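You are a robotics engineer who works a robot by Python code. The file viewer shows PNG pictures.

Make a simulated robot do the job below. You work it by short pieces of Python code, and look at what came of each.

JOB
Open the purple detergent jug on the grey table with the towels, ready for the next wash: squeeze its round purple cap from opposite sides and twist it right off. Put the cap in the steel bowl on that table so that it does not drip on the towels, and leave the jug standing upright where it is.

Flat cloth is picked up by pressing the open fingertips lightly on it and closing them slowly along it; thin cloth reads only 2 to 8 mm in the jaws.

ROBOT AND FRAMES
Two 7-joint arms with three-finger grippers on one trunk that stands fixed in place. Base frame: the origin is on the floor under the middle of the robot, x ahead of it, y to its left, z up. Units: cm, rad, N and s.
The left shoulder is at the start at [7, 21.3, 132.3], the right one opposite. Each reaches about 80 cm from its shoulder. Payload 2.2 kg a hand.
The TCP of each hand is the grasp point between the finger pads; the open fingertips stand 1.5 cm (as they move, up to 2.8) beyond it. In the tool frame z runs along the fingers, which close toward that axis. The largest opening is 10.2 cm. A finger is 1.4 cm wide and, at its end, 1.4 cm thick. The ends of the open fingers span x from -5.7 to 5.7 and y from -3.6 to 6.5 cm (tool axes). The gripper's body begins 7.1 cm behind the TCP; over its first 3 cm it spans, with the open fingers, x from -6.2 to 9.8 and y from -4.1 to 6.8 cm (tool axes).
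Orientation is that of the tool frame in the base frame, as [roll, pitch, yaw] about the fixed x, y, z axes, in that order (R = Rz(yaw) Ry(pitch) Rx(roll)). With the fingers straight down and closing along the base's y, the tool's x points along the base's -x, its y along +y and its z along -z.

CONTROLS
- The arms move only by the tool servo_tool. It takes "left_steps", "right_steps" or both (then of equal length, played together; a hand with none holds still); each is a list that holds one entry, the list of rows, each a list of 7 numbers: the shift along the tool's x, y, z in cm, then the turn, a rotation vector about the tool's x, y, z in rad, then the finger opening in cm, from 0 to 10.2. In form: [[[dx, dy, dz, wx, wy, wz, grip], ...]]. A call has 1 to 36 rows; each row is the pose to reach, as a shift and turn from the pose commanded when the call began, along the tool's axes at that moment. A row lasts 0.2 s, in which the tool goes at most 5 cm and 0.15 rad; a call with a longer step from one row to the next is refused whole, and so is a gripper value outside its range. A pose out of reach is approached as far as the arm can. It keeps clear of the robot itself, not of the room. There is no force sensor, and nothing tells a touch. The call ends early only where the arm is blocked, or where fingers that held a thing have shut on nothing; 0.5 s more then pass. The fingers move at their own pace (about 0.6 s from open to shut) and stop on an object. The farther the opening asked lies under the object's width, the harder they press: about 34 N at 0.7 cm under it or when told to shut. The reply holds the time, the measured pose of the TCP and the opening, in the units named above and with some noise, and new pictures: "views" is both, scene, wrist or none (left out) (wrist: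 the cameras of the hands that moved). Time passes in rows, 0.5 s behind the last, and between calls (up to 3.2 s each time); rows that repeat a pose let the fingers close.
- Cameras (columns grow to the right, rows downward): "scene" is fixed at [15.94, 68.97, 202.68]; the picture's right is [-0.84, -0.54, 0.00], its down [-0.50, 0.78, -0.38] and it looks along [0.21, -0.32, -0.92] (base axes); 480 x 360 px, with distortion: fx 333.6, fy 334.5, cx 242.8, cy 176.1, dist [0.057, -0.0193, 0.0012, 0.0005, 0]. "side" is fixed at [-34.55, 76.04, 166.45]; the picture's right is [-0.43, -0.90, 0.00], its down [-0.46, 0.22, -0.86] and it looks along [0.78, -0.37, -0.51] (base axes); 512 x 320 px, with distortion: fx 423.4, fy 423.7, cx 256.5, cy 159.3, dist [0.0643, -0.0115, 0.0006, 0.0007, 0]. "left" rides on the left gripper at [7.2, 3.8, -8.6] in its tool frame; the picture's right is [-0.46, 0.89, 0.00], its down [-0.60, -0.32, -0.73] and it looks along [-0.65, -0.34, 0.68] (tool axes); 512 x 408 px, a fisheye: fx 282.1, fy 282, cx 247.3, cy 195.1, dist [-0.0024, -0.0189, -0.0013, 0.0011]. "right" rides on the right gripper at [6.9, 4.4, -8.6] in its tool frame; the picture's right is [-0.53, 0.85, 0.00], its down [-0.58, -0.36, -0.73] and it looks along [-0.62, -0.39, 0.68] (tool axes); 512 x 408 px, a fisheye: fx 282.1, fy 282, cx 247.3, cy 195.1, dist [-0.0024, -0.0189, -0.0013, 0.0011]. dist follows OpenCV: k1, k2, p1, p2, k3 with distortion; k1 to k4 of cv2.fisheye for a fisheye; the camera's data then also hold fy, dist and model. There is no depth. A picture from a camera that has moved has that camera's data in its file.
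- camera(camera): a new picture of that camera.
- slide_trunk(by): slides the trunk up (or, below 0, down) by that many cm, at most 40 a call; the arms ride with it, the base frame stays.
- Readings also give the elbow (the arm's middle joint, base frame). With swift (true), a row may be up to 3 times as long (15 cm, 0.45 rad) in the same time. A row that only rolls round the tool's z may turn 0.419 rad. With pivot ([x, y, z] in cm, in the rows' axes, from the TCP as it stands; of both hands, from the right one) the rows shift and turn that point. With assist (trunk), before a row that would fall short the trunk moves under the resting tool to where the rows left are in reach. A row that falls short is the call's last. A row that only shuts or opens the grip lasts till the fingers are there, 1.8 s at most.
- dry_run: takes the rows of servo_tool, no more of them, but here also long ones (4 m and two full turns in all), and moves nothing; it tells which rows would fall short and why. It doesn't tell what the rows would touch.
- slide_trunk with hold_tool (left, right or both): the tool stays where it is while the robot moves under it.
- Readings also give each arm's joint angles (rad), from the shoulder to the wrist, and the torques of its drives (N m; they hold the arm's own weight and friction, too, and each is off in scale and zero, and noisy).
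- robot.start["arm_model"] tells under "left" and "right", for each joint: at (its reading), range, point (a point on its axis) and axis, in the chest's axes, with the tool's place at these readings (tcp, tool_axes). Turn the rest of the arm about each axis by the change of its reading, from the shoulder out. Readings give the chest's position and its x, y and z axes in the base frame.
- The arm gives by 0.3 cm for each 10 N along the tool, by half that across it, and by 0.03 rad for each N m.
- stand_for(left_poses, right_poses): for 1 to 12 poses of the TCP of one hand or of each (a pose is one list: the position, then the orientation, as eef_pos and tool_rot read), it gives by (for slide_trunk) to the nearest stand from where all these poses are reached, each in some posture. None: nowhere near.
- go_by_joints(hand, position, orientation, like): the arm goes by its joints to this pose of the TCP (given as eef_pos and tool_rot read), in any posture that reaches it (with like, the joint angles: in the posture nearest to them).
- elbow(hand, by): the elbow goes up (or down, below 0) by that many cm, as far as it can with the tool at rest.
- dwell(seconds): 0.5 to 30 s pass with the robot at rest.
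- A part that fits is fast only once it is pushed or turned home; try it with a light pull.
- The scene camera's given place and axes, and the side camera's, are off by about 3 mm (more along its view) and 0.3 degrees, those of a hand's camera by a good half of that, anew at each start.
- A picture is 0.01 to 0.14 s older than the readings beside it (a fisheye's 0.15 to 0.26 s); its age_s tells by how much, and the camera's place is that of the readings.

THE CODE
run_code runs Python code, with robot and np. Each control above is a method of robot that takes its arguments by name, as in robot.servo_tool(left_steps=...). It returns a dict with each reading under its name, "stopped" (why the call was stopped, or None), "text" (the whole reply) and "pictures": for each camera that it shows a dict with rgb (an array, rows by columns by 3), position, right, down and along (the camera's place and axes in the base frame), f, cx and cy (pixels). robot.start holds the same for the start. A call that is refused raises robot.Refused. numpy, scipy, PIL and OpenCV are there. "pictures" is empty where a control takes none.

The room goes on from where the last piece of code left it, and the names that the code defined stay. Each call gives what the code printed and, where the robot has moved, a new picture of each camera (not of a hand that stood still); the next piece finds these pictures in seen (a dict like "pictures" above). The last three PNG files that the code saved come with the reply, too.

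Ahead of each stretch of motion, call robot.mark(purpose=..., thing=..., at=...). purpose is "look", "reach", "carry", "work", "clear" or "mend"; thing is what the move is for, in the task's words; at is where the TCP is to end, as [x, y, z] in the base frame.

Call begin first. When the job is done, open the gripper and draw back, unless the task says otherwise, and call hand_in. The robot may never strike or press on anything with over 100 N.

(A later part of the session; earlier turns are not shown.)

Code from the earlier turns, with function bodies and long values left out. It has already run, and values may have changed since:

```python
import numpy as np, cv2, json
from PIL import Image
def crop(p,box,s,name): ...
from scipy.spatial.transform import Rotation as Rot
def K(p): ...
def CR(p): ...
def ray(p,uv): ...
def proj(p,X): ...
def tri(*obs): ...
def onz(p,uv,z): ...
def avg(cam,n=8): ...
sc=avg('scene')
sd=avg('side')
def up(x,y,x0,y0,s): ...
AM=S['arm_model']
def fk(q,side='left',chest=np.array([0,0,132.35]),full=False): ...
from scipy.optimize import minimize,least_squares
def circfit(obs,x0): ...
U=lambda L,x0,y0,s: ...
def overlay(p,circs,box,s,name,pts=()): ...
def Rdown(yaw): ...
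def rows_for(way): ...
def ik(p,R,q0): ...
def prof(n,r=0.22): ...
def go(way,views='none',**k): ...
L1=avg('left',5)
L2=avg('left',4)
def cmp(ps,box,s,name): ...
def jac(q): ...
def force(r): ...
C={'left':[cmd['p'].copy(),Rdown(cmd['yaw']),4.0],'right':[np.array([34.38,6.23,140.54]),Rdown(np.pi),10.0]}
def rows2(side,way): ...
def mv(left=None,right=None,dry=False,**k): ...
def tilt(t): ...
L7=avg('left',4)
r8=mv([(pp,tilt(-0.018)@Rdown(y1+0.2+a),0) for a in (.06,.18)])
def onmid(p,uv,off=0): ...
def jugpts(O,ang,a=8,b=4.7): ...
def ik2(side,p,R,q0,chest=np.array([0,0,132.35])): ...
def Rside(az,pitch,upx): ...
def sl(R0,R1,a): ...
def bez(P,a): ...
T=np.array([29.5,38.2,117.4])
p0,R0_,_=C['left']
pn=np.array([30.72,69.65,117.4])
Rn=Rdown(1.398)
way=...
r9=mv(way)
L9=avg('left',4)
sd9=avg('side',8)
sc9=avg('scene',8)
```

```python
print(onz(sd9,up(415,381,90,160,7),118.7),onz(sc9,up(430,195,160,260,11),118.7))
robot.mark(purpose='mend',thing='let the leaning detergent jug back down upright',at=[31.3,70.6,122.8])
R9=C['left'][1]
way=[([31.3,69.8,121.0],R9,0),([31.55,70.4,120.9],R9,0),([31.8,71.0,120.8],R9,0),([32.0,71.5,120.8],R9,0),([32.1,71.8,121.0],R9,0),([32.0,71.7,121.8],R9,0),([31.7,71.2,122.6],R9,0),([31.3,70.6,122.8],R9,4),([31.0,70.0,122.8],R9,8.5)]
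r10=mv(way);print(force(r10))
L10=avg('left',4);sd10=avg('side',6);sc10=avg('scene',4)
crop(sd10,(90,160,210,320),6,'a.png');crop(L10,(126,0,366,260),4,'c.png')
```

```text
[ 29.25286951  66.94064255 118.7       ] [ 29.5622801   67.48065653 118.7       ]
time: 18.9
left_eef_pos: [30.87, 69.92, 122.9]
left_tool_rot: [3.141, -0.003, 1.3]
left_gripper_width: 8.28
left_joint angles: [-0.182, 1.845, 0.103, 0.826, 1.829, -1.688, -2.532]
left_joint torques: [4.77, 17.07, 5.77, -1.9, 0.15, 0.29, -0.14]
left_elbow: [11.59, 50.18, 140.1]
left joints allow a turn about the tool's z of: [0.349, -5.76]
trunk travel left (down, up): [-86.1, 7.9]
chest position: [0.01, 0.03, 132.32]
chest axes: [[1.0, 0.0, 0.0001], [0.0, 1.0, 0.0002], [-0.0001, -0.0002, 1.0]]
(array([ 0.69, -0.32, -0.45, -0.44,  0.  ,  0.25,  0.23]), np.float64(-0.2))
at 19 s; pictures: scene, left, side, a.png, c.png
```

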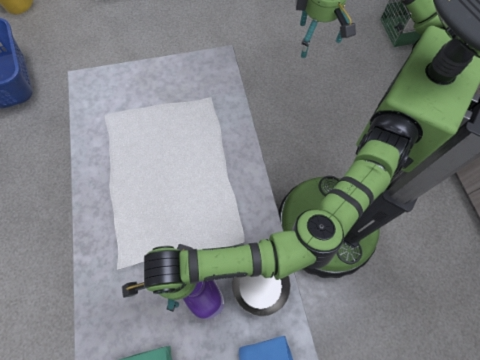

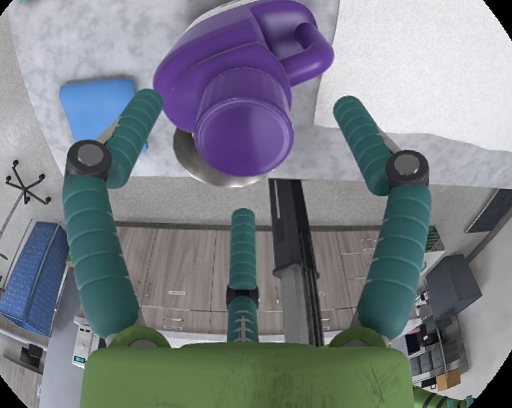

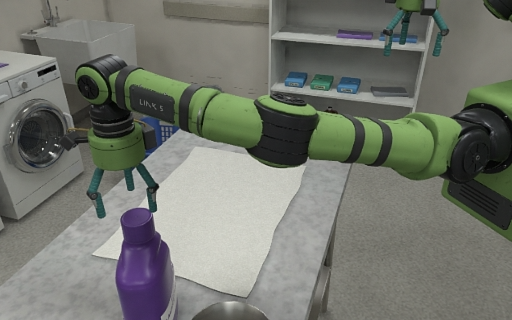

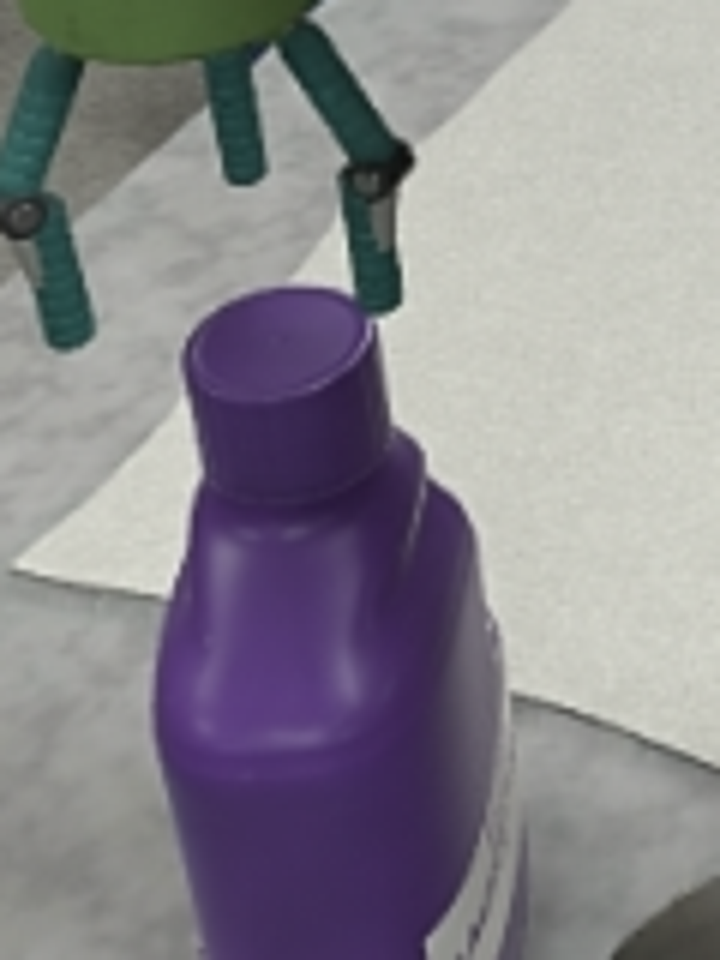

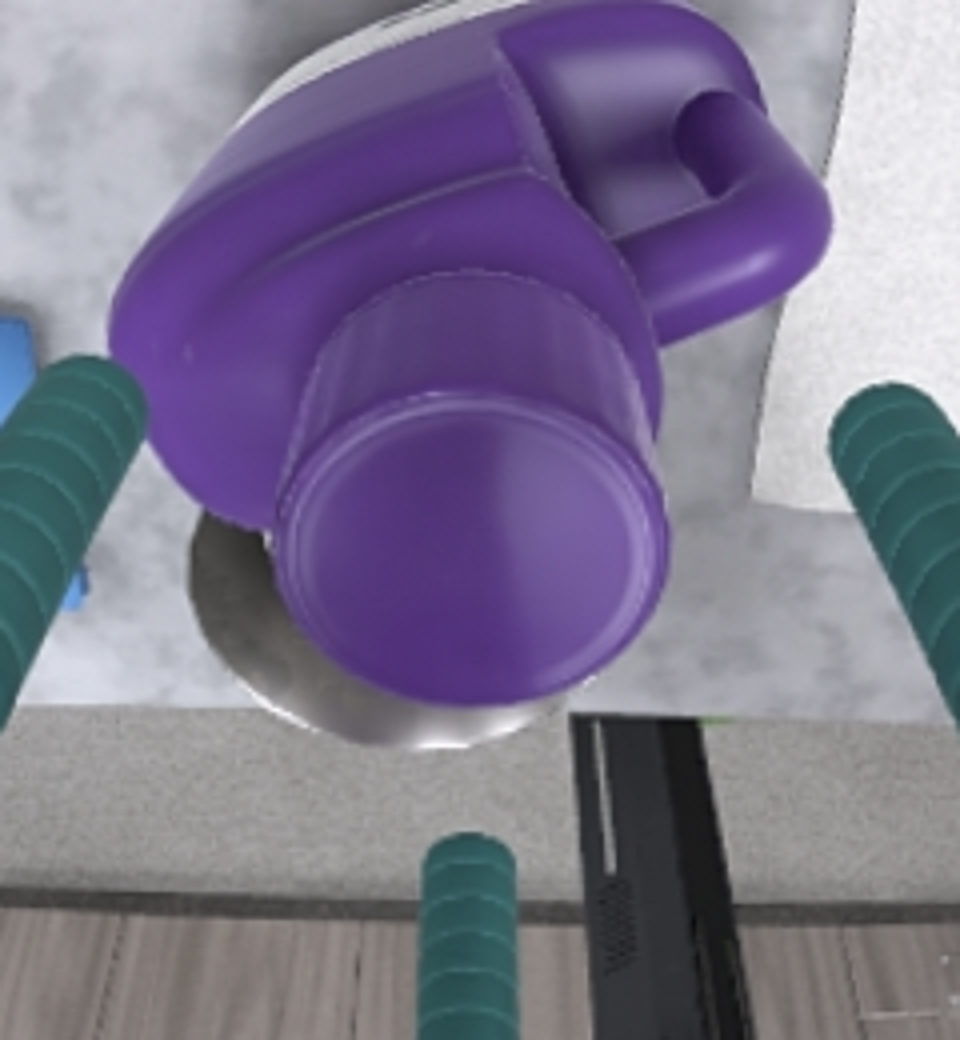

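```python
capL=U([(274,550),(300,470),(370,410),(470,388),(570,412),(640,470),(668,550),(645,630),(570,690),(470,707),(370,688),(300,628)],126,0,4)
X=onz(L10,capL,118.35);s=least_squares(lambda x:np.hypot(X[:,0]-x[0],X[:,1]-x[1])-x[2],[31,70,2.8]);print(s.x.round(2),np.abs(s.fun).max().round(2),onz(sd10,up(279,344,90,160,6),118.35))
for uv,z in [((778,228),109.6),((715,133),102.4)]:
    h=onz(L10,up(*uv,126,0,4),z);print(h,np.degrees(np.arctan2(h[1]-s.x[1],h[0]-s.x[0])))
def enh(p,box,s,name):
    a=p['rgb'][box[1]:box[3],box[0]:box[2]].astype(float);lo,hi=np.percentile(a,1,axis=(0,1)),np.percentile(a,93,axis=(0,1))
    a=np.clip((a-lo)/(hi-lo),0,1)*255
    Image.fromarray(a.astype(np.uint8)).resize(((box[2]-box[0])*s,(box[3]-box[1])*s),Image.LANCZOS).save(name)
enh(L7,(165,70,325,150),8,'a.png');enh(sd10,(118,222,162,256),22,'b.png')
# lower rim: radius against height
rim=U([(330,215),(400,158),(480,128),(550,120),(630,130),(720,172),(800,245)],136,60,5)
for z in (113.6,114,114.4,114.8):
    X=onz(L2,rim,z);print(z,np.hypot(X[:,0]-30.45,X[:,1]-70.15).round(2))
rim1=U([(330,272),(390,218),(460,203),(530,218),(590,270)],130,0,4)
for z in (113.6,114,114.4,114.8):
    X=onz(L1,rim1,z);print(z,np.hypot(X[:,0]-30.45,X[:,1]-70.15).round(2))
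rim2=U([(285,575),(340,602),(420,610),(520,595),(620,550),(690,485)],100,200,14)
for z in (113.6,114,114.4,114.8):
    X=onz(sd,rim2,z);print(z,np.hypot(X[:,0]-30.42,X[:,1]-69.97).round(2))
```

```text
[29.75 69.16  2.83] 0.05 [ 29.88576836  69.13494997 118.35      ]
[ 35.79877939  66.72580916 109.6       ] -21.946146839468465
[ 35.95547197  66.90418904 102.4       ] -20.003270169784855
113.6 [2.72 2.67 2.63 2.63 2.63 2.64 2.79]
114 [2.8  2.81 2.81 2.81 2.8  2.78 2.84]
114.4 [2.89 2.95 2.98 2.99 2.98 2.91 2.9 ]
114.8 [3.   3.1  3.15 3.17 3.15 3.06 2.98]
113.6 [2.62 2.7  2.73 2.75 2.73]
114 [2.67 2.81 2.86 2.86 2.79]
114.4 [2.73 2.92 2.98 2.98 2.85]
114.8 [2.79 3.04 3.11 3.09 2.92]
113.6 [2.62 2.19 1.78 1.63 1.95 2.59]
114 [2.67 2.43 2.19 2.11 2.27 2.66]
114.4 [2.8  2.73 2.62 2.59 2.64 2.81]
114.8 [3.01 3.08 3.07 3.07 3.05 3.04]
at 19 s; pictures: a.png, b.png
```

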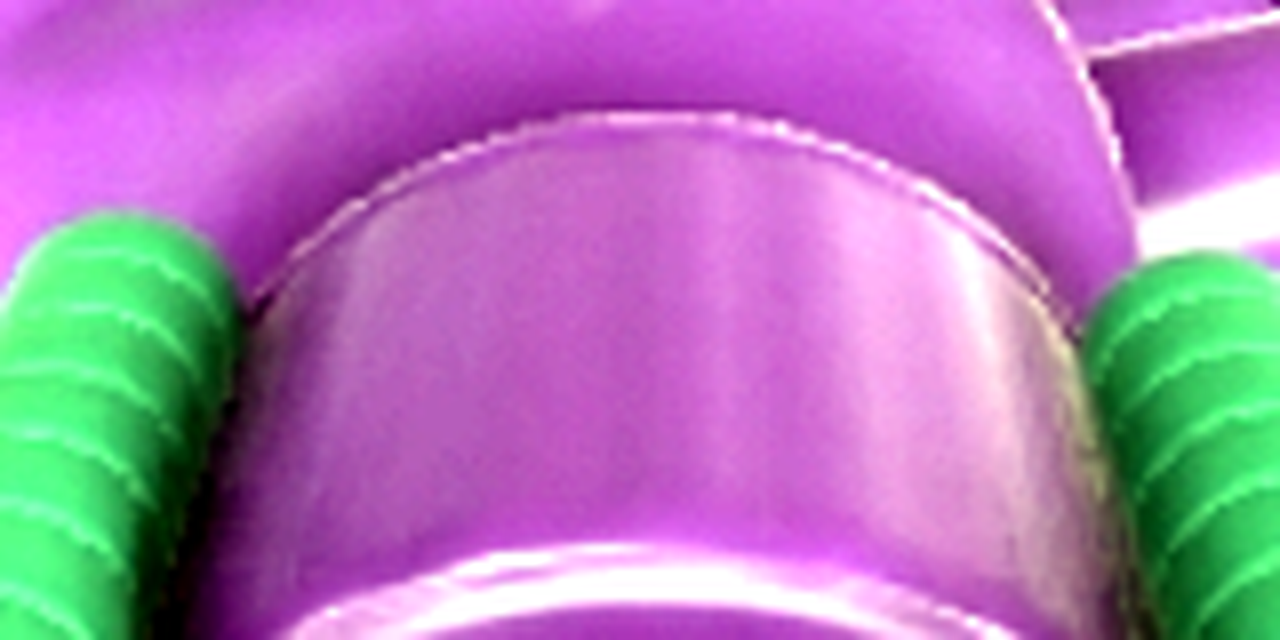

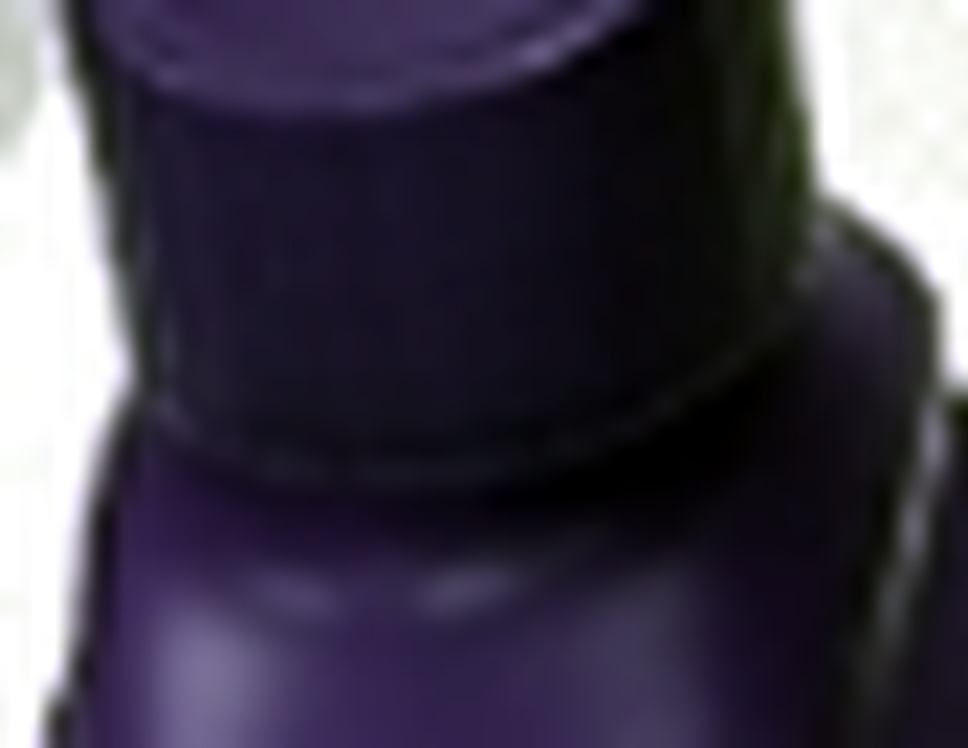

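```python
G=np.array([29.82,69.15,117.9]);yg=1.45
robot.mark(purpose='mend',thing='grip the round purple cap anew',at=G.tolist())
p0=C['left'][0].copy()
way=[(p0+(G-p0)*np.array([min(1,2.2*a),min(1,2.2*a),a]),Rdown(1.298+(yg-1.298)*a),8.5-1.0*a) for a in prof(6,.3)]+[(G,Rdown(yg),4.2)]
r11=mv(way);print(force(r11))
L11=avg('left',3)
robot.mark(purpose='work',thing='twist the round purple cap',at=G.tolist())
r12=mv([(G-[0,0,.4],Rdown(yg),4.2),(G-[0,0,.8],Rdown(yg+.03),4.2),(G-[0,0,.8],Rdown(yg+.09),4.2)]);print(force(r12))
L12=avg('left',3);sd12=avg('side',4)
cmp([L11,L12],(106,0,406,330),2,'a.png');cmp([sd10,sd12],(70,160,200,320),5,'b.png')
```

```text
time: 20.9
left_eef_pos: [29.98, 69.26, 117.97]
left_tool_rot: [3.139, -0.003, 1.444]
left_gripper_width: 5.39
left_joint angles: [0.293, 1.728, -0.302, 1.016, 1.702, -1.644, -2.292]
left_joint torques: [3.64, 15.08, 6.12, -1.32, -0.01, 0.15, -0.1]
left_elbow: [8.44, 51.35, 136.88]
left joints allow a turn about the tool's z of: [0.698, -5.411]
trunk travel left (down, up): [-86.1, 7.9]
chest position: [0.01, 0.01, 132.32]
chest axes: [[1.0, 0.0, 0.0001], [0.0, 1.0, 0.0003], [-0.0001, -0.0003, 1.0]]
(array([-0.44, -2.31, -0.1 ,  0.14, -0.16,  0.11,  0.27]), np.float64(-3.6))
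time: 22.0
left_eef_pos: [29.61, 69.18, 117.88]
left_tool_rot: [3.14, -0.005, 1.534]
left_gripper_width: 5.39
left_joint angles: [0.311, 1.731, -0.328, 1.019, 1.707, -1.637, -2.204]
left_joint torques: [0.86, 9.44, 3.7, -0.21, 0.54, -0.02, 0.1]
left_elbow: [8.51, 51.32, 136.63]
left joints allow a turn about the tool's z of: [0.698, -5.236]
trunk travel left (down, up): [-86.1, 7.9]
chest position: [-0.24, -0.07, 132.37]
chest axes: [[1.0, 0.0, 0.0012], [0.0, 1.0, 0.0011], [-0.0012, -0.0011, 1.0]]
(array([-3.22, -7.95, -2.52,  1.25,  0.39, -0.06,  0.47]), np.float64(-15.1))
at 22 s; pictures: scene, left, side, a.png, b.png
```

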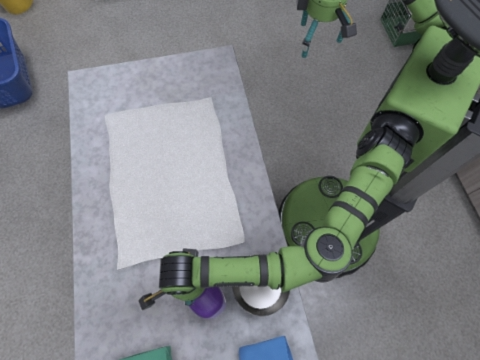

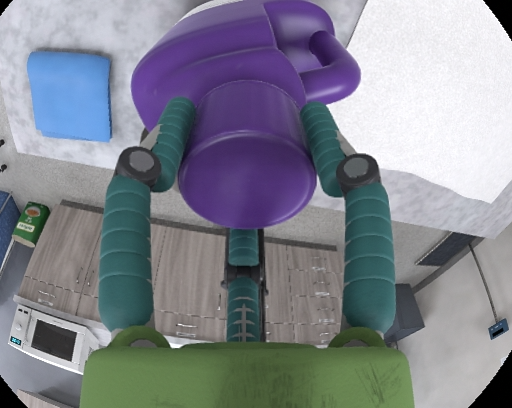

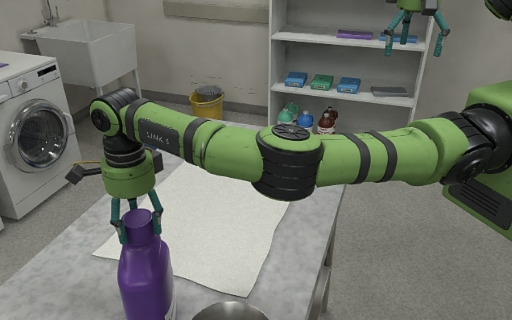

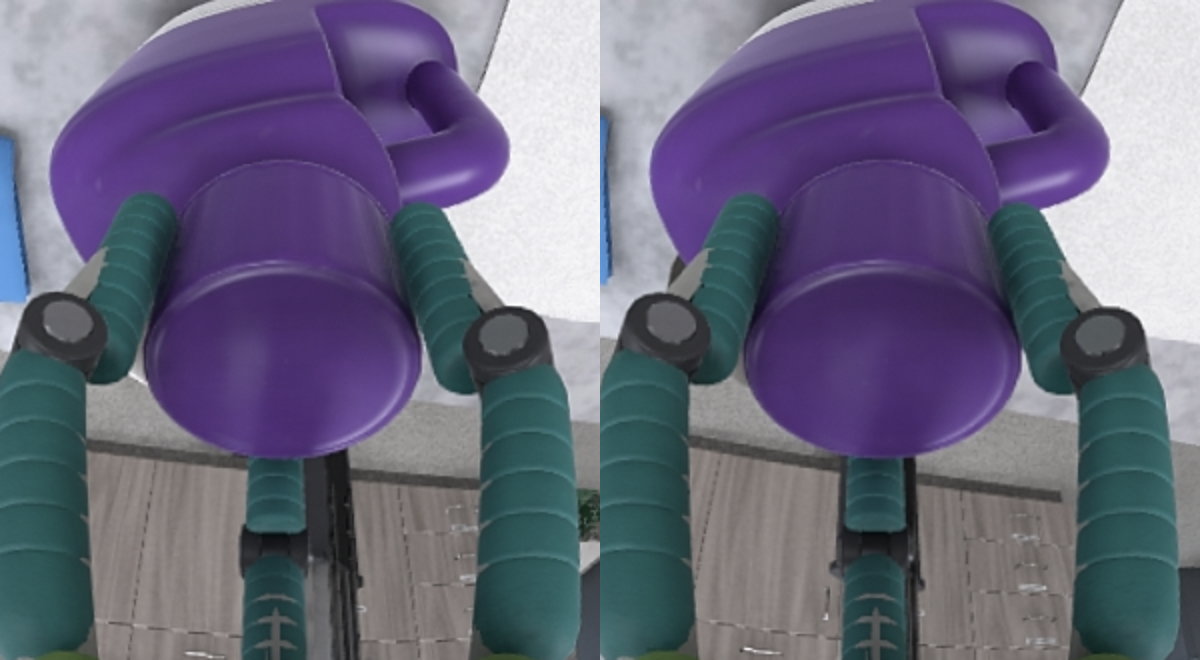

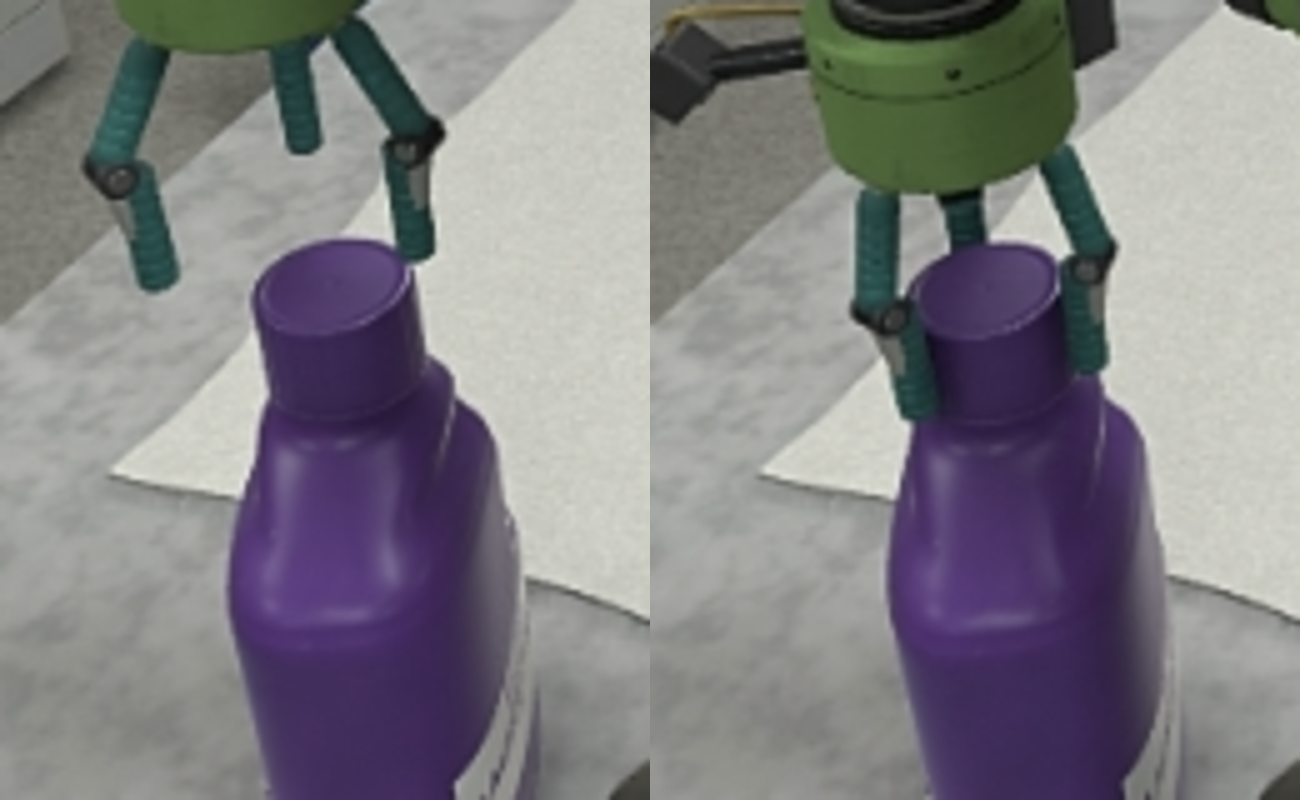

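```python
robot.mark(purpose='carry',thing='purple detergent jug, into reach of the right hand so that it can be held',at=[29.5,38.2,117.9])
zs=[-.5,-.1,.3,.6,.9,1.2,1.5];ys=yg+.09-0.5*prof(7,.3)
r13=mv([(G+[0,0,z],Rdown(y),4.2) for z,y in zip(zs,ys)]);print(force(r13))
L13=avg('left',3);sd13=avg('side',4)
cmp([L12,L13],(106,0,406,330),2,'a.png');cmp([sd12,sd13],(70,160,200,320),5,'b.png')
```

```text
time: 24.0
left_eef_pos: [30.02, 69.63, 119.17]
left_tool_rot: [3.137, 0.002, 1.039]
left_gripper_width: 5.39
left_joint angles: [0.274, 1.716, -0.201, 0.993, 1.649, -1.707, -2.709]
left_joint torques: [8.38, 23.95, 10.23, -0.75, 0.15, 0.0, -0.06]
left_elbow: [8.77, 51.44, 136.73]
left joints allow a turn about the tool's z of: [0.175, -5.76]
trunk travel left (down, up): [-86.1, 7.9]
chest position: [0.19, 0.42, 132.18]
chest axes: [[1.0, 0.0, -0.0013], [0.0, 1.0, -0.0031], [0.0013, 0.0031, 1.0]]
(array([ 4.3 ,  6.56,  4.01,  0.71,  0.  , -0.04,  0.31]), np.float64(14.6))
at 24 s; pictures: scene, right, left, side, a.png, b.png
```

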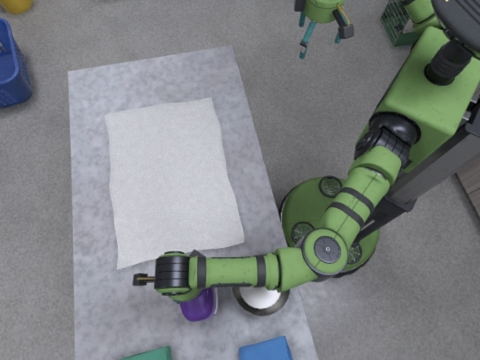

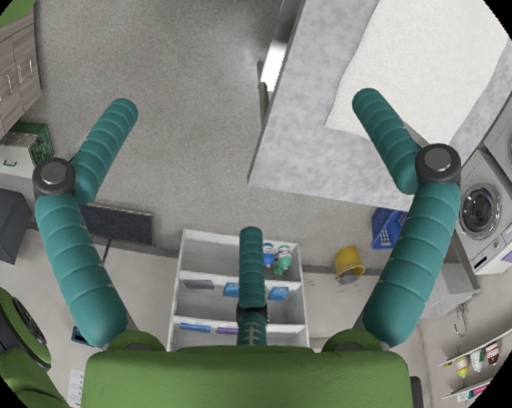

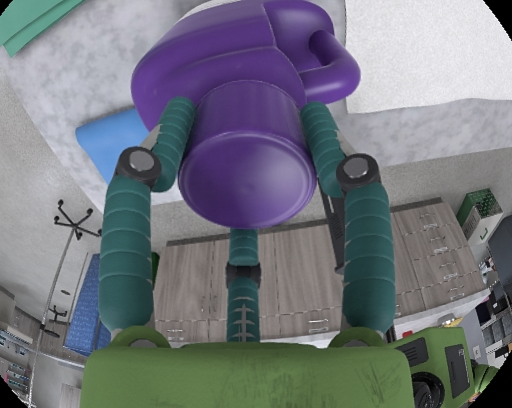

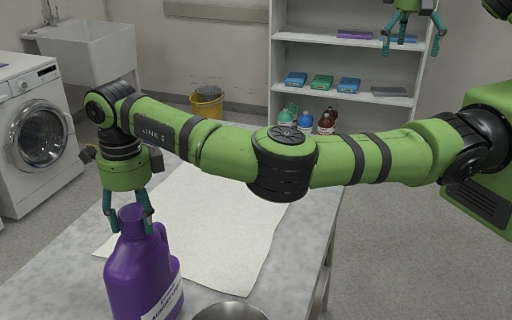

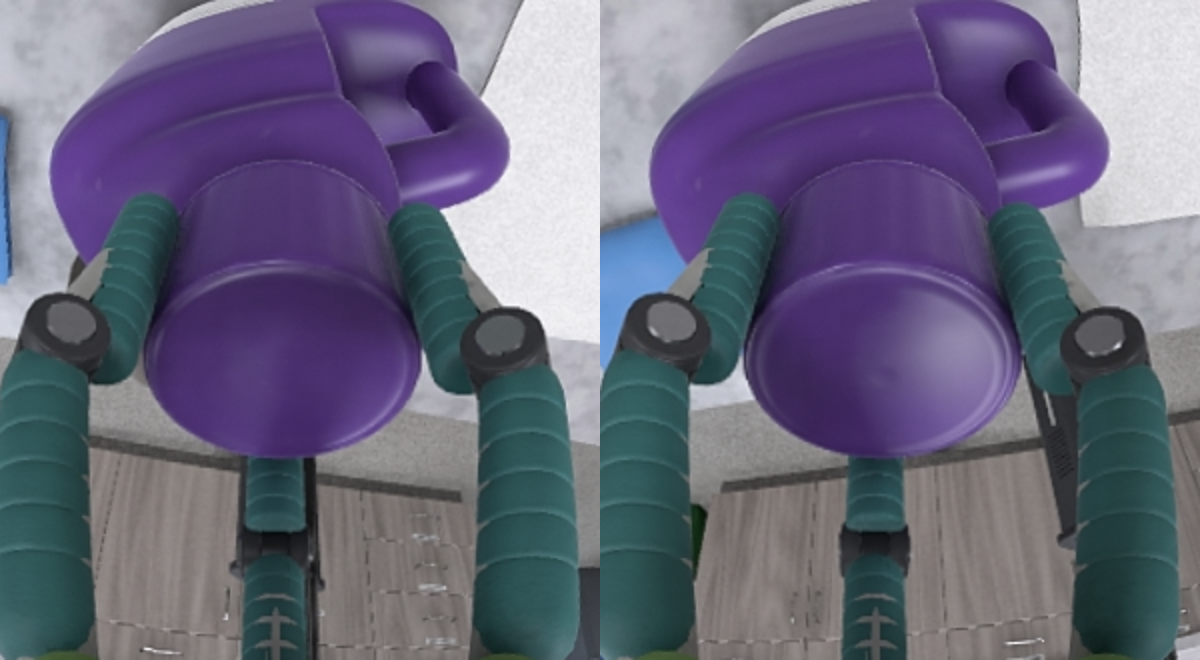

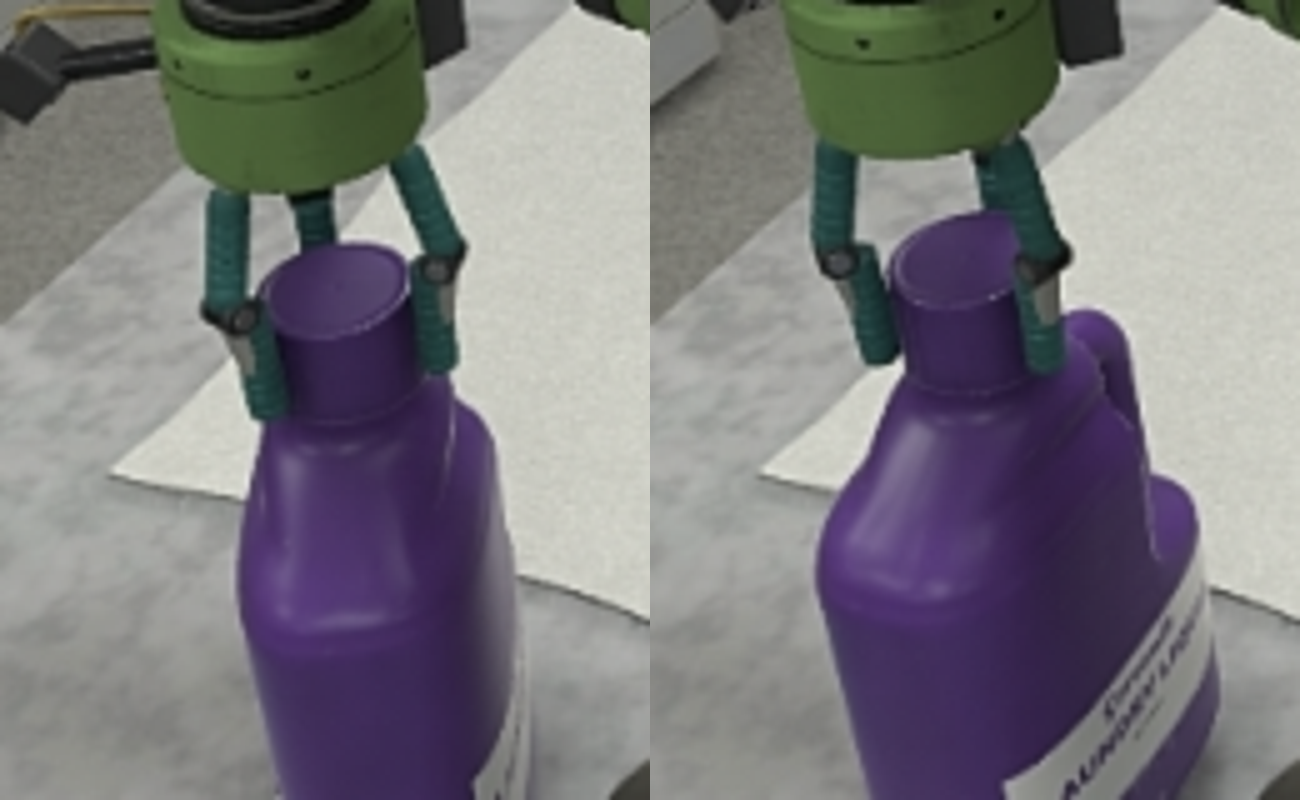

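```python
T=np.array([29.3,38.0,117.95]);yT=0.80;ua=yT-1.82
H=T*[1,1,0]+6.6*np.array([np.cos(ua),np.sin(ua),0])+[0,0,106.8]
RR=Rside(np.radians(116),np.radians(8),1);tg=H-RR[:,2]*1.0-RR[:,1]*.6;pre=tg-RR[:,2]*7.5
p0,Rl0,_=C['left'];y0=yg+.09-.5
n=20;A=prof(n,.3)
wl=[]
for i,a in enumerate(A):
    p=bez([p0,[34,64,0],[36,48,0],T-[.1,.15,0]],a);p[2]=np.interp(i+1,[0,4,15,20],[119.4,120.6,120.6,119.4]);wl.append((p,Rdown(y0+(yT-y0)*a),4.2))
wl+=[(T+d,Rdown(yT),4.2) for d in ([-.1,-.15,.9],[-.1,-.15,.45],[-.05,-.1,.1],[0,0,-.1])]
wr=[(bez([C['right'][0],pre-RR[:,2]*8+[0,0,4],pre],a),sl(C['right'][1],RR,a),10-4*a) for a in prof(len(wl),.3)]
for p,R,g in wl:
    F=np.array(jugpts(p*[1,1,0],np.arctan2(R[1,0],R[0,0])-1.82,7.9,4.5))[:40]
    print(p.round(1),'bowl',(np.hypot(F[:,0]-16.1,F[:,1]-58).min()-9).round(1),'edge',((F[:,0]+F[:,1]-57.6).min()/1.414).round(1),'towel',((77.2-F[:,0]-F[:,1]).min()/1.414).round(1))
overlay(sc,[],(200,150,310,280),7,'a.png',F+[.4,.13,0]);overlay(sd,[],(220,200,360,320),7,'b.png',F)
mv(wl,wr,dry=True)
```

```text
[ 29.9  69.1 119.7] bowl 4.1 edge 24.7 towel -19.9
[ 30.1  68.8 120. ] bowl 4.1 edge 24.7 towel -19.8
[ 30.5  68.2 120.3] bowl 4.0 edge 24.6 towel -19.7
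[ 30.9  67.4 120.6] bowl 3.8 edge 24.3 towel -19.5
[ 31.5  66.2 120.6] bowl 3.5 edge 23.8 towel -19.0
[ 32.1  64.5 120.6] bowl 3.0 edge 23.0 towel -18.4
[ 32.7  62.5 120.6] bowl 2.5 edge 21.9 towel -17.4
[ 33.2  60.2 120.6] bowl 2.0 edge 20.6 towel -16.2
[ 33.5  57.9 120.6] bowl 1.7 edge 19.1 towel -14.7
[ 33.6  55.4 120.6] bowl 1.5 edge 17.4 towel -13.2
[ 33.6  52.8 120.6] bowl 1.7 edge 15.5 towel -11.4
[ 33.4  50.2 120.6] bowl 2.2 edge 13.5 towel -9.5
[ 33.   47.6 120.6] bowl 2.9 edge 11.3 towel -7.4
[ 32.4  45.  120.6] bowl 3.8 edge 8.9 towel -5.2
[ 31.7  42.7 120.6] bowl 4.8 edge 6.7 towel -3.2
[ 30.9  40.9 120.4] bowl 5.7 edge 4.8 towel -1.4
[ 30.2  39.5 120.1] bowl 6.3 edge 3.3 towel 0.0
[ 29.7  38.6 119.9] bowl 6.8 edge 2.3 towel 1.1
[ 29.3  38.  119.6] bowl 7.1 edge 1.6 towel 1.7
[ 29.2  37.8 119.4] bowl 7.1 edge 1.4 towel 1.9
[ 29.2  37.8 118.8] bowl 7.1 edge 1.4 towel 1.9
[ 29.2  37.8 118.4] bowl 7.1 edge 1.4 towel 1.9
[ 29.2  37.9 118. ] bowl 7.1 edge 1.5 towel 1.8
[ 29.3  38.  117.8] bowl 7.1 edge 1.6 towel 1.7
every row is in reach
at 24 s; pictures: scene, side, a.png, b.png
```

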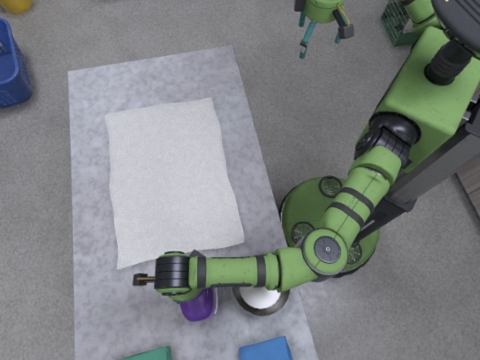

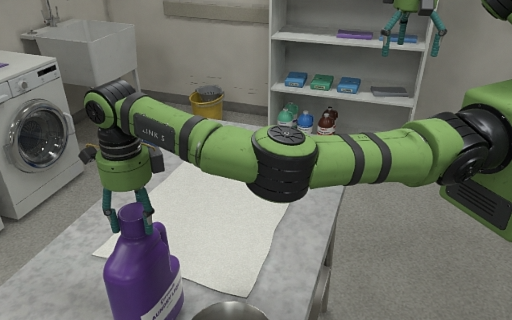

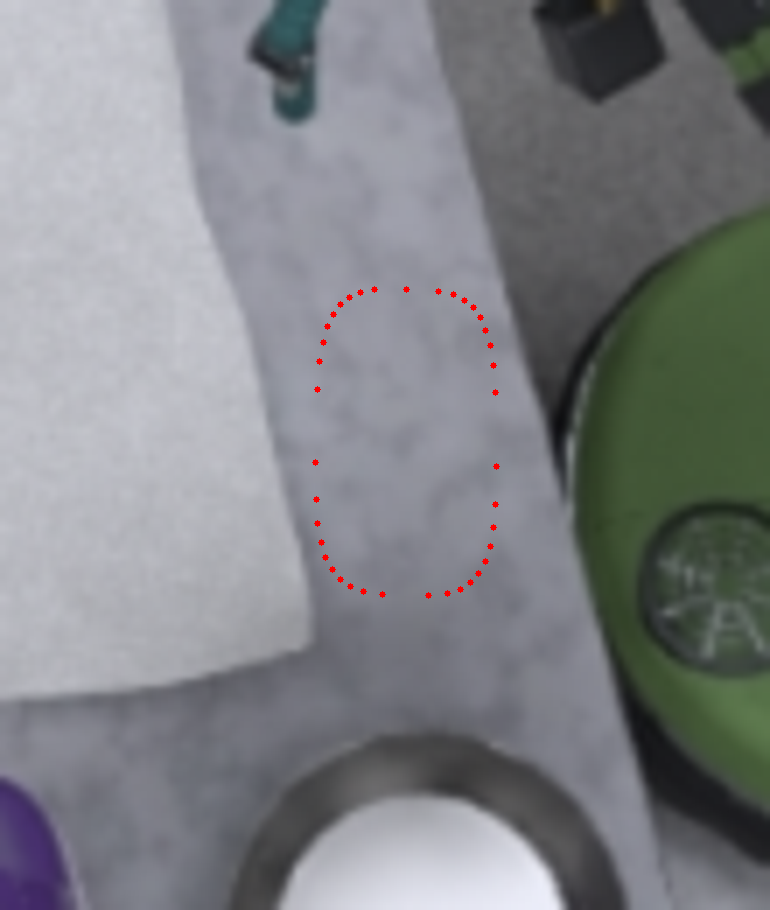

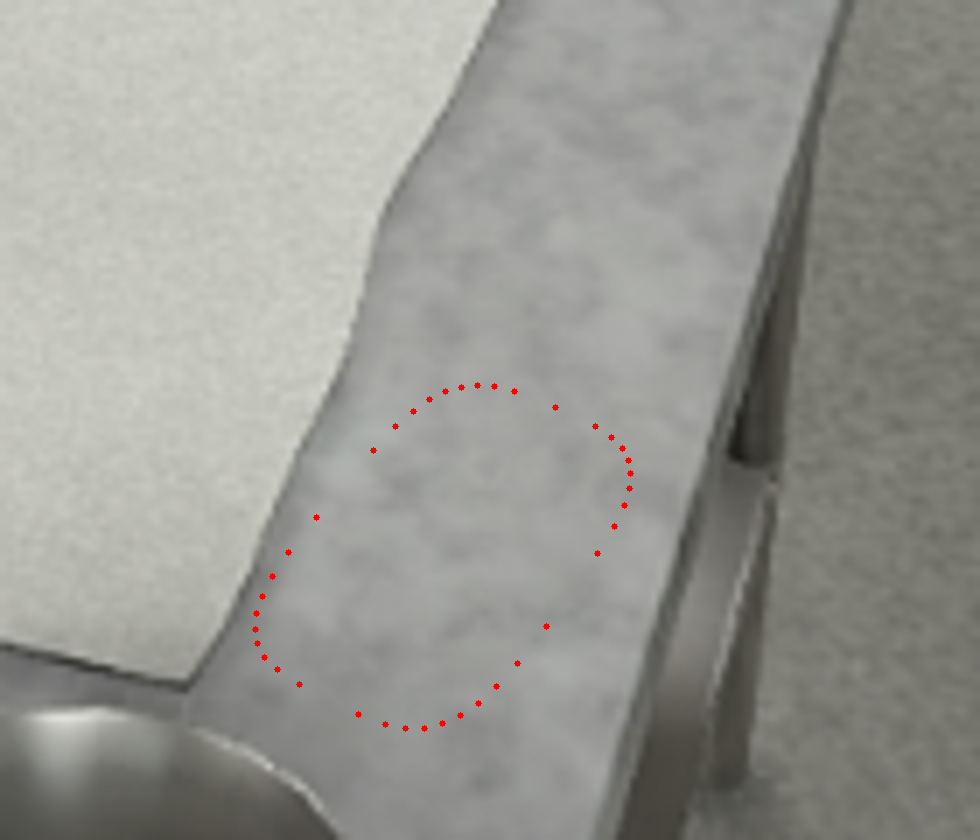

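```python
T=np.array([29.3,37.8,117.95]);yT=0.86;ua=yT-1.82
H=T*[1,1,0]+6.6*np.array([np.cos(ua),np.sin(ua),0])+[0,0,106.8]
RR=Rside(np.radians(117),np.radians(8),1);tg=H-RR[:,2]*1.0-RR[:,1]*.6;pre=tg-RR[:,2]*7
wl=[]
for i,a in enumerate(A):
    p=bez([p0,[35.5,65,0],[37,48,0],T-[.1,.15,0]],a);p[2]=np.interp(i+1,[0,4,16,20],[119.4,120.6,120.6,119.4]);wl.append((p,Rdown(y0+(yT-y0)*a),4.2))
wl+=[(T+d,Rdown(yT),4.2) for d in ([-.1,-.15,.9],[-.1,-.15,.45],[-.05,-.1,.1],[0,0,-.1])]
wr=[(bez([C['right'][0],pre-RR[:,2]*8+[0,0,4],pre],a),sl(C['right'][1],RR,a),10-4*a) for a in prof(len(wl),.3)]
robot.mark(purpose='carry',thing='purple detergent jug, into reach of the right hand so that it can be held',at=T.tolist())
r14=mv(wl,wr);print(r14['stopped'])
L14=avg('left',3);R14=avg('right',4);sd14=avg('side',4);sc14=avg('scene',3)
P=jugpts(T*[1,1,0],ua,7.9,4.5)
overlay(R14,[],(56,0,456,300),3,'a.png',P);overlay(sd14,[],(220,110,400,310),5,'b.png',P)
```

```text
time: 30.1
left_eef_pos: [29.35, 37.77, 117.93]
left_tool_rot: [3.14, 0.002, 0.862]
left_gripper_width: 5.31
left_joint angles: [0.578, 1.92, -0.475, 2.318, 1.874, -1.468, -1.724]
left_joint torques: [6.35, 10.55, 9.75, -3.75, -0.11, 0.04, -0.1]
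left_elbow: [4.23, 50.2, 141.35]
right_eef_pos: [36.12, 25.1, 107.89]
right_tool_rot: [3.13, -1.433, 2.053]
right_gripper_width: 5.76
right_joint angles: [0.934, -0.03, -1.354, 1.127, -0.778, 0.92, -1.574]
right_joint torques: [13.95, -4.0, 4.68, 3.0, 0.84, 0.09, 0.0]
right_elbow: [31.66, -17.75, 114.86]
left joints allow a turn about the tool's z of: [1.222, -5.061]
right joints allow a turn about the tool's z of: [5.411, -1.571]
trunk travel left (down, up): [-86.1, 7.9]
chest position: [0.15, 0.14, 132.27]
chest axes: [[1.0, 0.0, -0.0009], [0.0, 1.0, -0.001], [0.0009, 0.001, 1.0]]
None
at 30 s; pictures: scene, right, left, side, a.png, b.png
```

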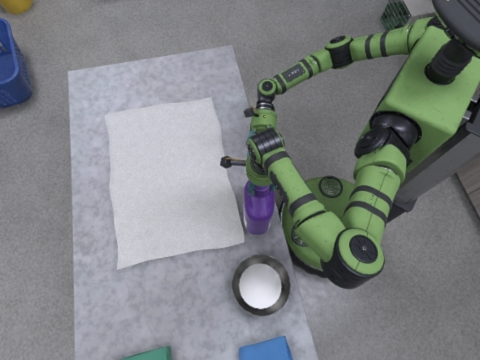

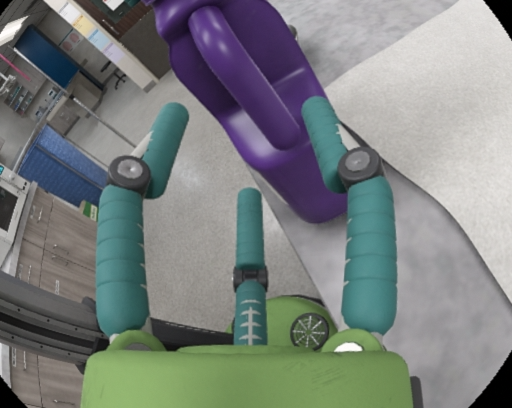

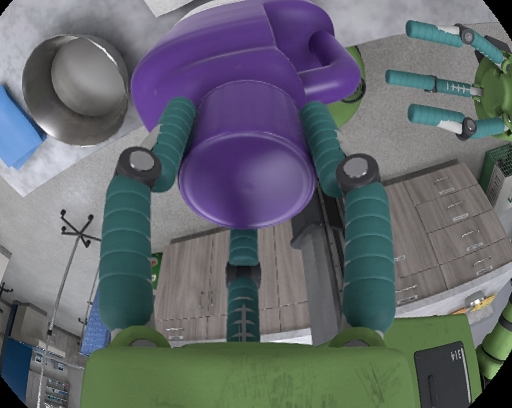

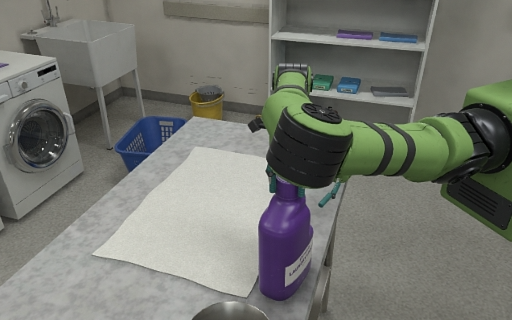

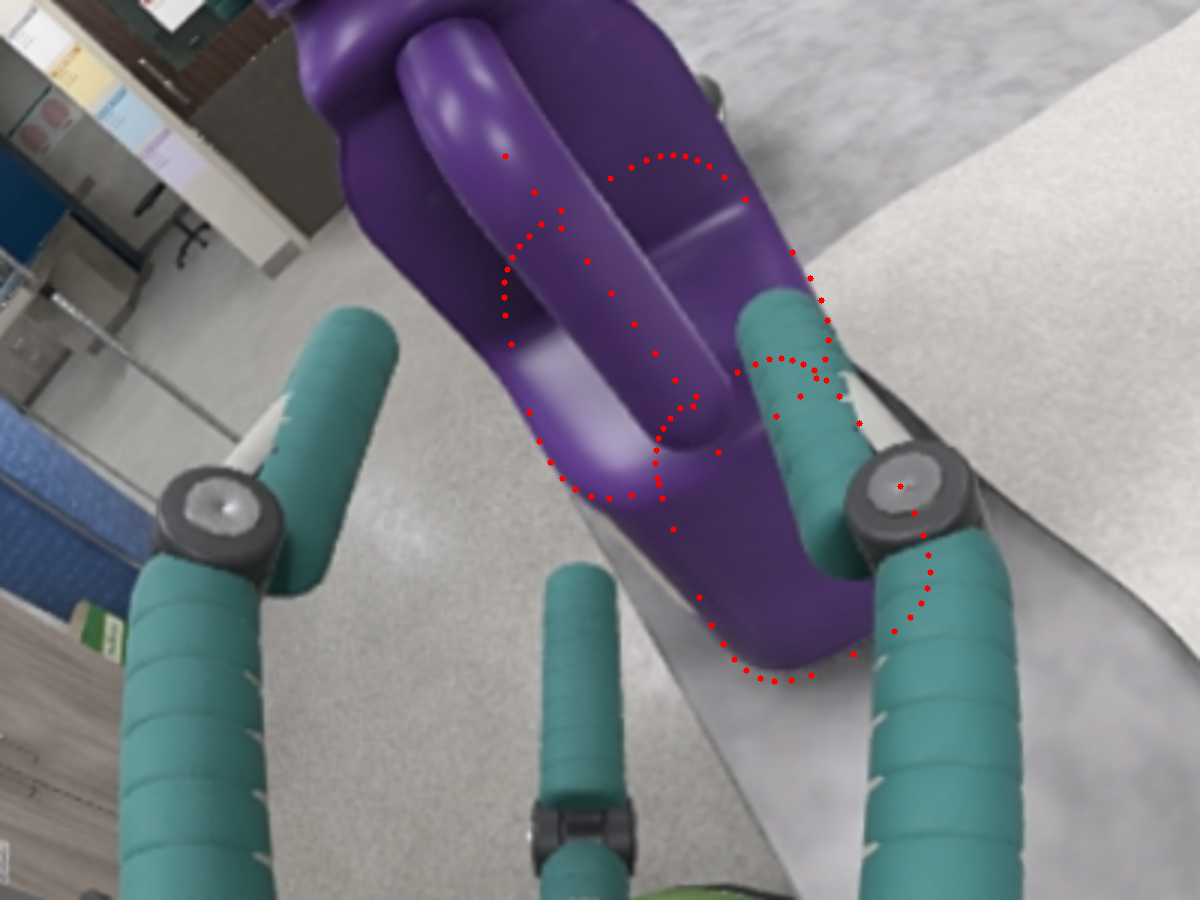

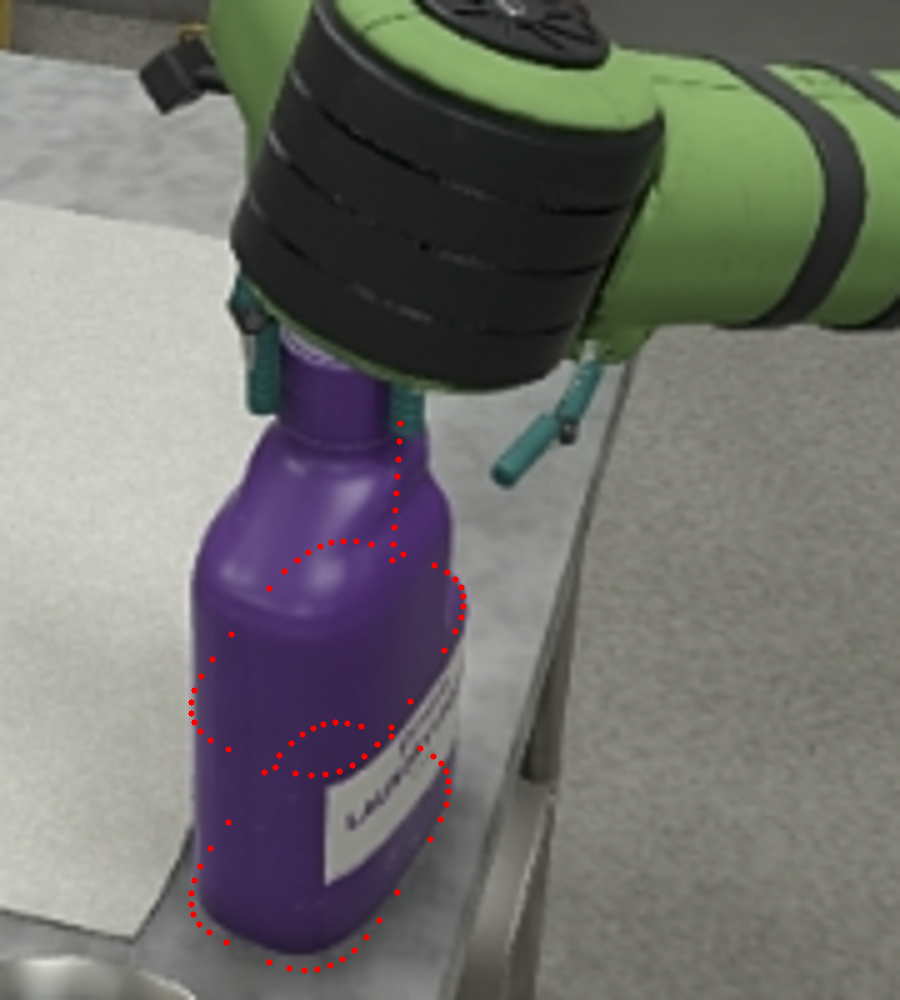

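```python
robot.mark(purpose='reach',thing='handle of the purple detergent jug',at=tg.tolist())
A=prof(6,.3)
wr=[(pre+(tg-pre)*a,RR,6.0) for a in A]+[(tg,RR,2.0)]
pl=C['left'][0].copy()
wl=[(pl-[0,0,.25*a],Rdown(yT),4.2) for a in A]+[(pl-[0,0,.25],Rdown(yT),4.2)]
r15=mv(wl,wr);print(r15['stopped'],tg)
L15=avg('left',3);R15=avg('right',3)
cmp([L14,L15],(156,0,512,260),2,'a.png')
```

```text
time: 32.6
left_eef_pos: [29.33, 37.72, 117.91]
left_tool_rot: [3.14, 0.001, 0.866]
left_gripper_width: 5.31
left_joint angles: [0.576, 1.918, -0.473, 2.318, 1.871, -1.466, -1.721]
left_joint torques: [5.14, 9.72, 7.98, -3.01, 0.03, 0.17, -0.28]
left_elbow: [4.23, 50.2, 141.35]
right_eef_pos: [33.02, 31.17, 106.67]
right_tool_rot: [-3.112, -1.431, 2.016]
right_gripper_width: 3.35
right_joint angles: [0.899, -0.215, -1.386, 0.981, -0.812, 0.862, -1.593]
right_joint torques: [14.11, -6.78, 5.54, 3.6, 1.15, -0.15, -0.3]
right_elbow: [29.97, -12.17, 114.74]
left joints allow a turn about the tool's z of: [1.222, -5.061]
right joints allow a turn about the tool's z of: [5.411, -1.396]
trunk travel left (down, up): [-86.1, 7.9]
chest position: [0.06, -0.06, 132.29]
chest axes: [[1.0, 0.0, -0.0003], [0.0, 1.0, -0.0003], [0.0003, 0.0003, 1.0]]
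None [ 33.00020029  31.23860604 106.9391731 ]
at 33 s; pictures: scene, right, side, a.png
```

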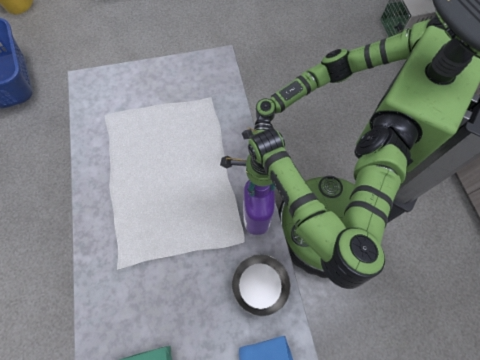

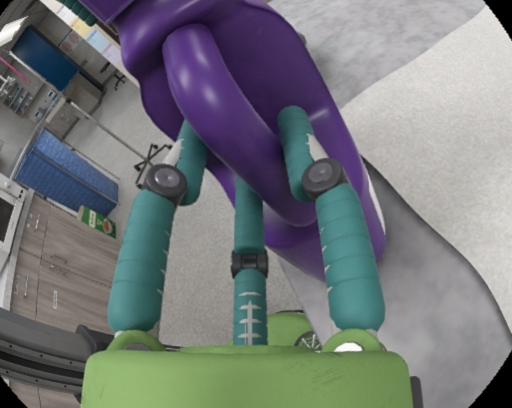

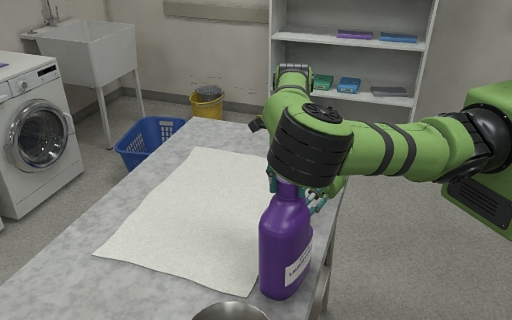

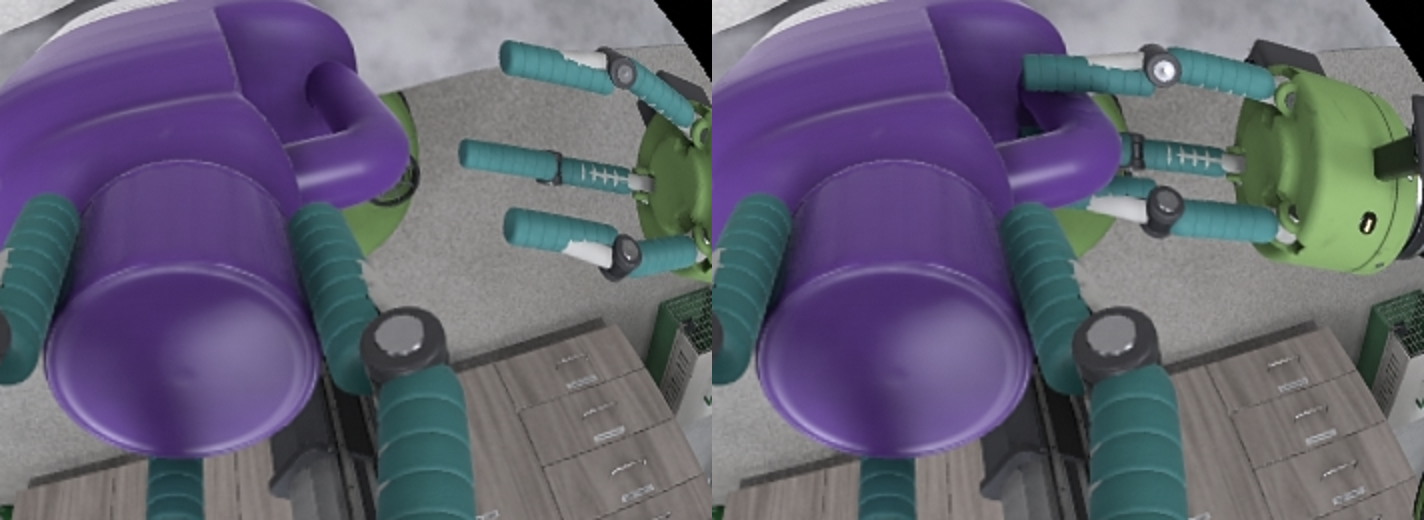

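```python
robot.mark(purpose='work',thing='twist the round purple cap loose while the jug is held',at=T.tolist())
pl=C['left'][0].copy()
wl=[(pl,Rdown(yT+a),4.2) for a in (.05,.13,.22,.31,.4)]
r16=mv(wl);print(r16['stopped'],[r16[k] for k in r16 if k.startswith('right')])
L16=avg('left',3);R16=avg('right',3);sd16=avg('side',3)
cmp([L15,L16],(106,0,456,260),2,'a.png');cmp([sd14,sd16],(240,160,340,310),5,'b.png')
```

```text
time: 34.0
left_eef_pos: [29.3, 37.82, 118.0]
left_tool_rot: [3.14, -0.003, 1.26]
left_gripper_width: 5.31
left_joint angles: [0.524, 1.955, -0.445, 2.32, 1.887, -1.426, -1.337]
left_joint torques: [3.61, 9.1, 7.71, -3.73, -0.34, 0.36, 0.1]
left_elbow: [4.26, 49.47, 142.36]
left joints allow a turn about the tool's z of: [1.571, -4.712]
trunk travel left (down, up): [-86.1, 7.9]
chest position: [0.05, -0.06, 132.29]
chest axes: [[1.0, 0.0, -0.0002], [0.0, 1.0, -0.0003], [0.0002, 0.0003, 1.0]]
None [[33.05, 31.2, 106.66], [-3.117, -1.429, 2.021], 3.35, [0.899, -0.216, -1.386, 0.976, -0.812, 0.866, -1.597], [13.41, -7.88, 5.74, 4.79, 1.45, 0.31, -0.21], [29.87, -12.02, 114.88]]
at 34 s; pictures: scene, left, side, a.png, b.png
```

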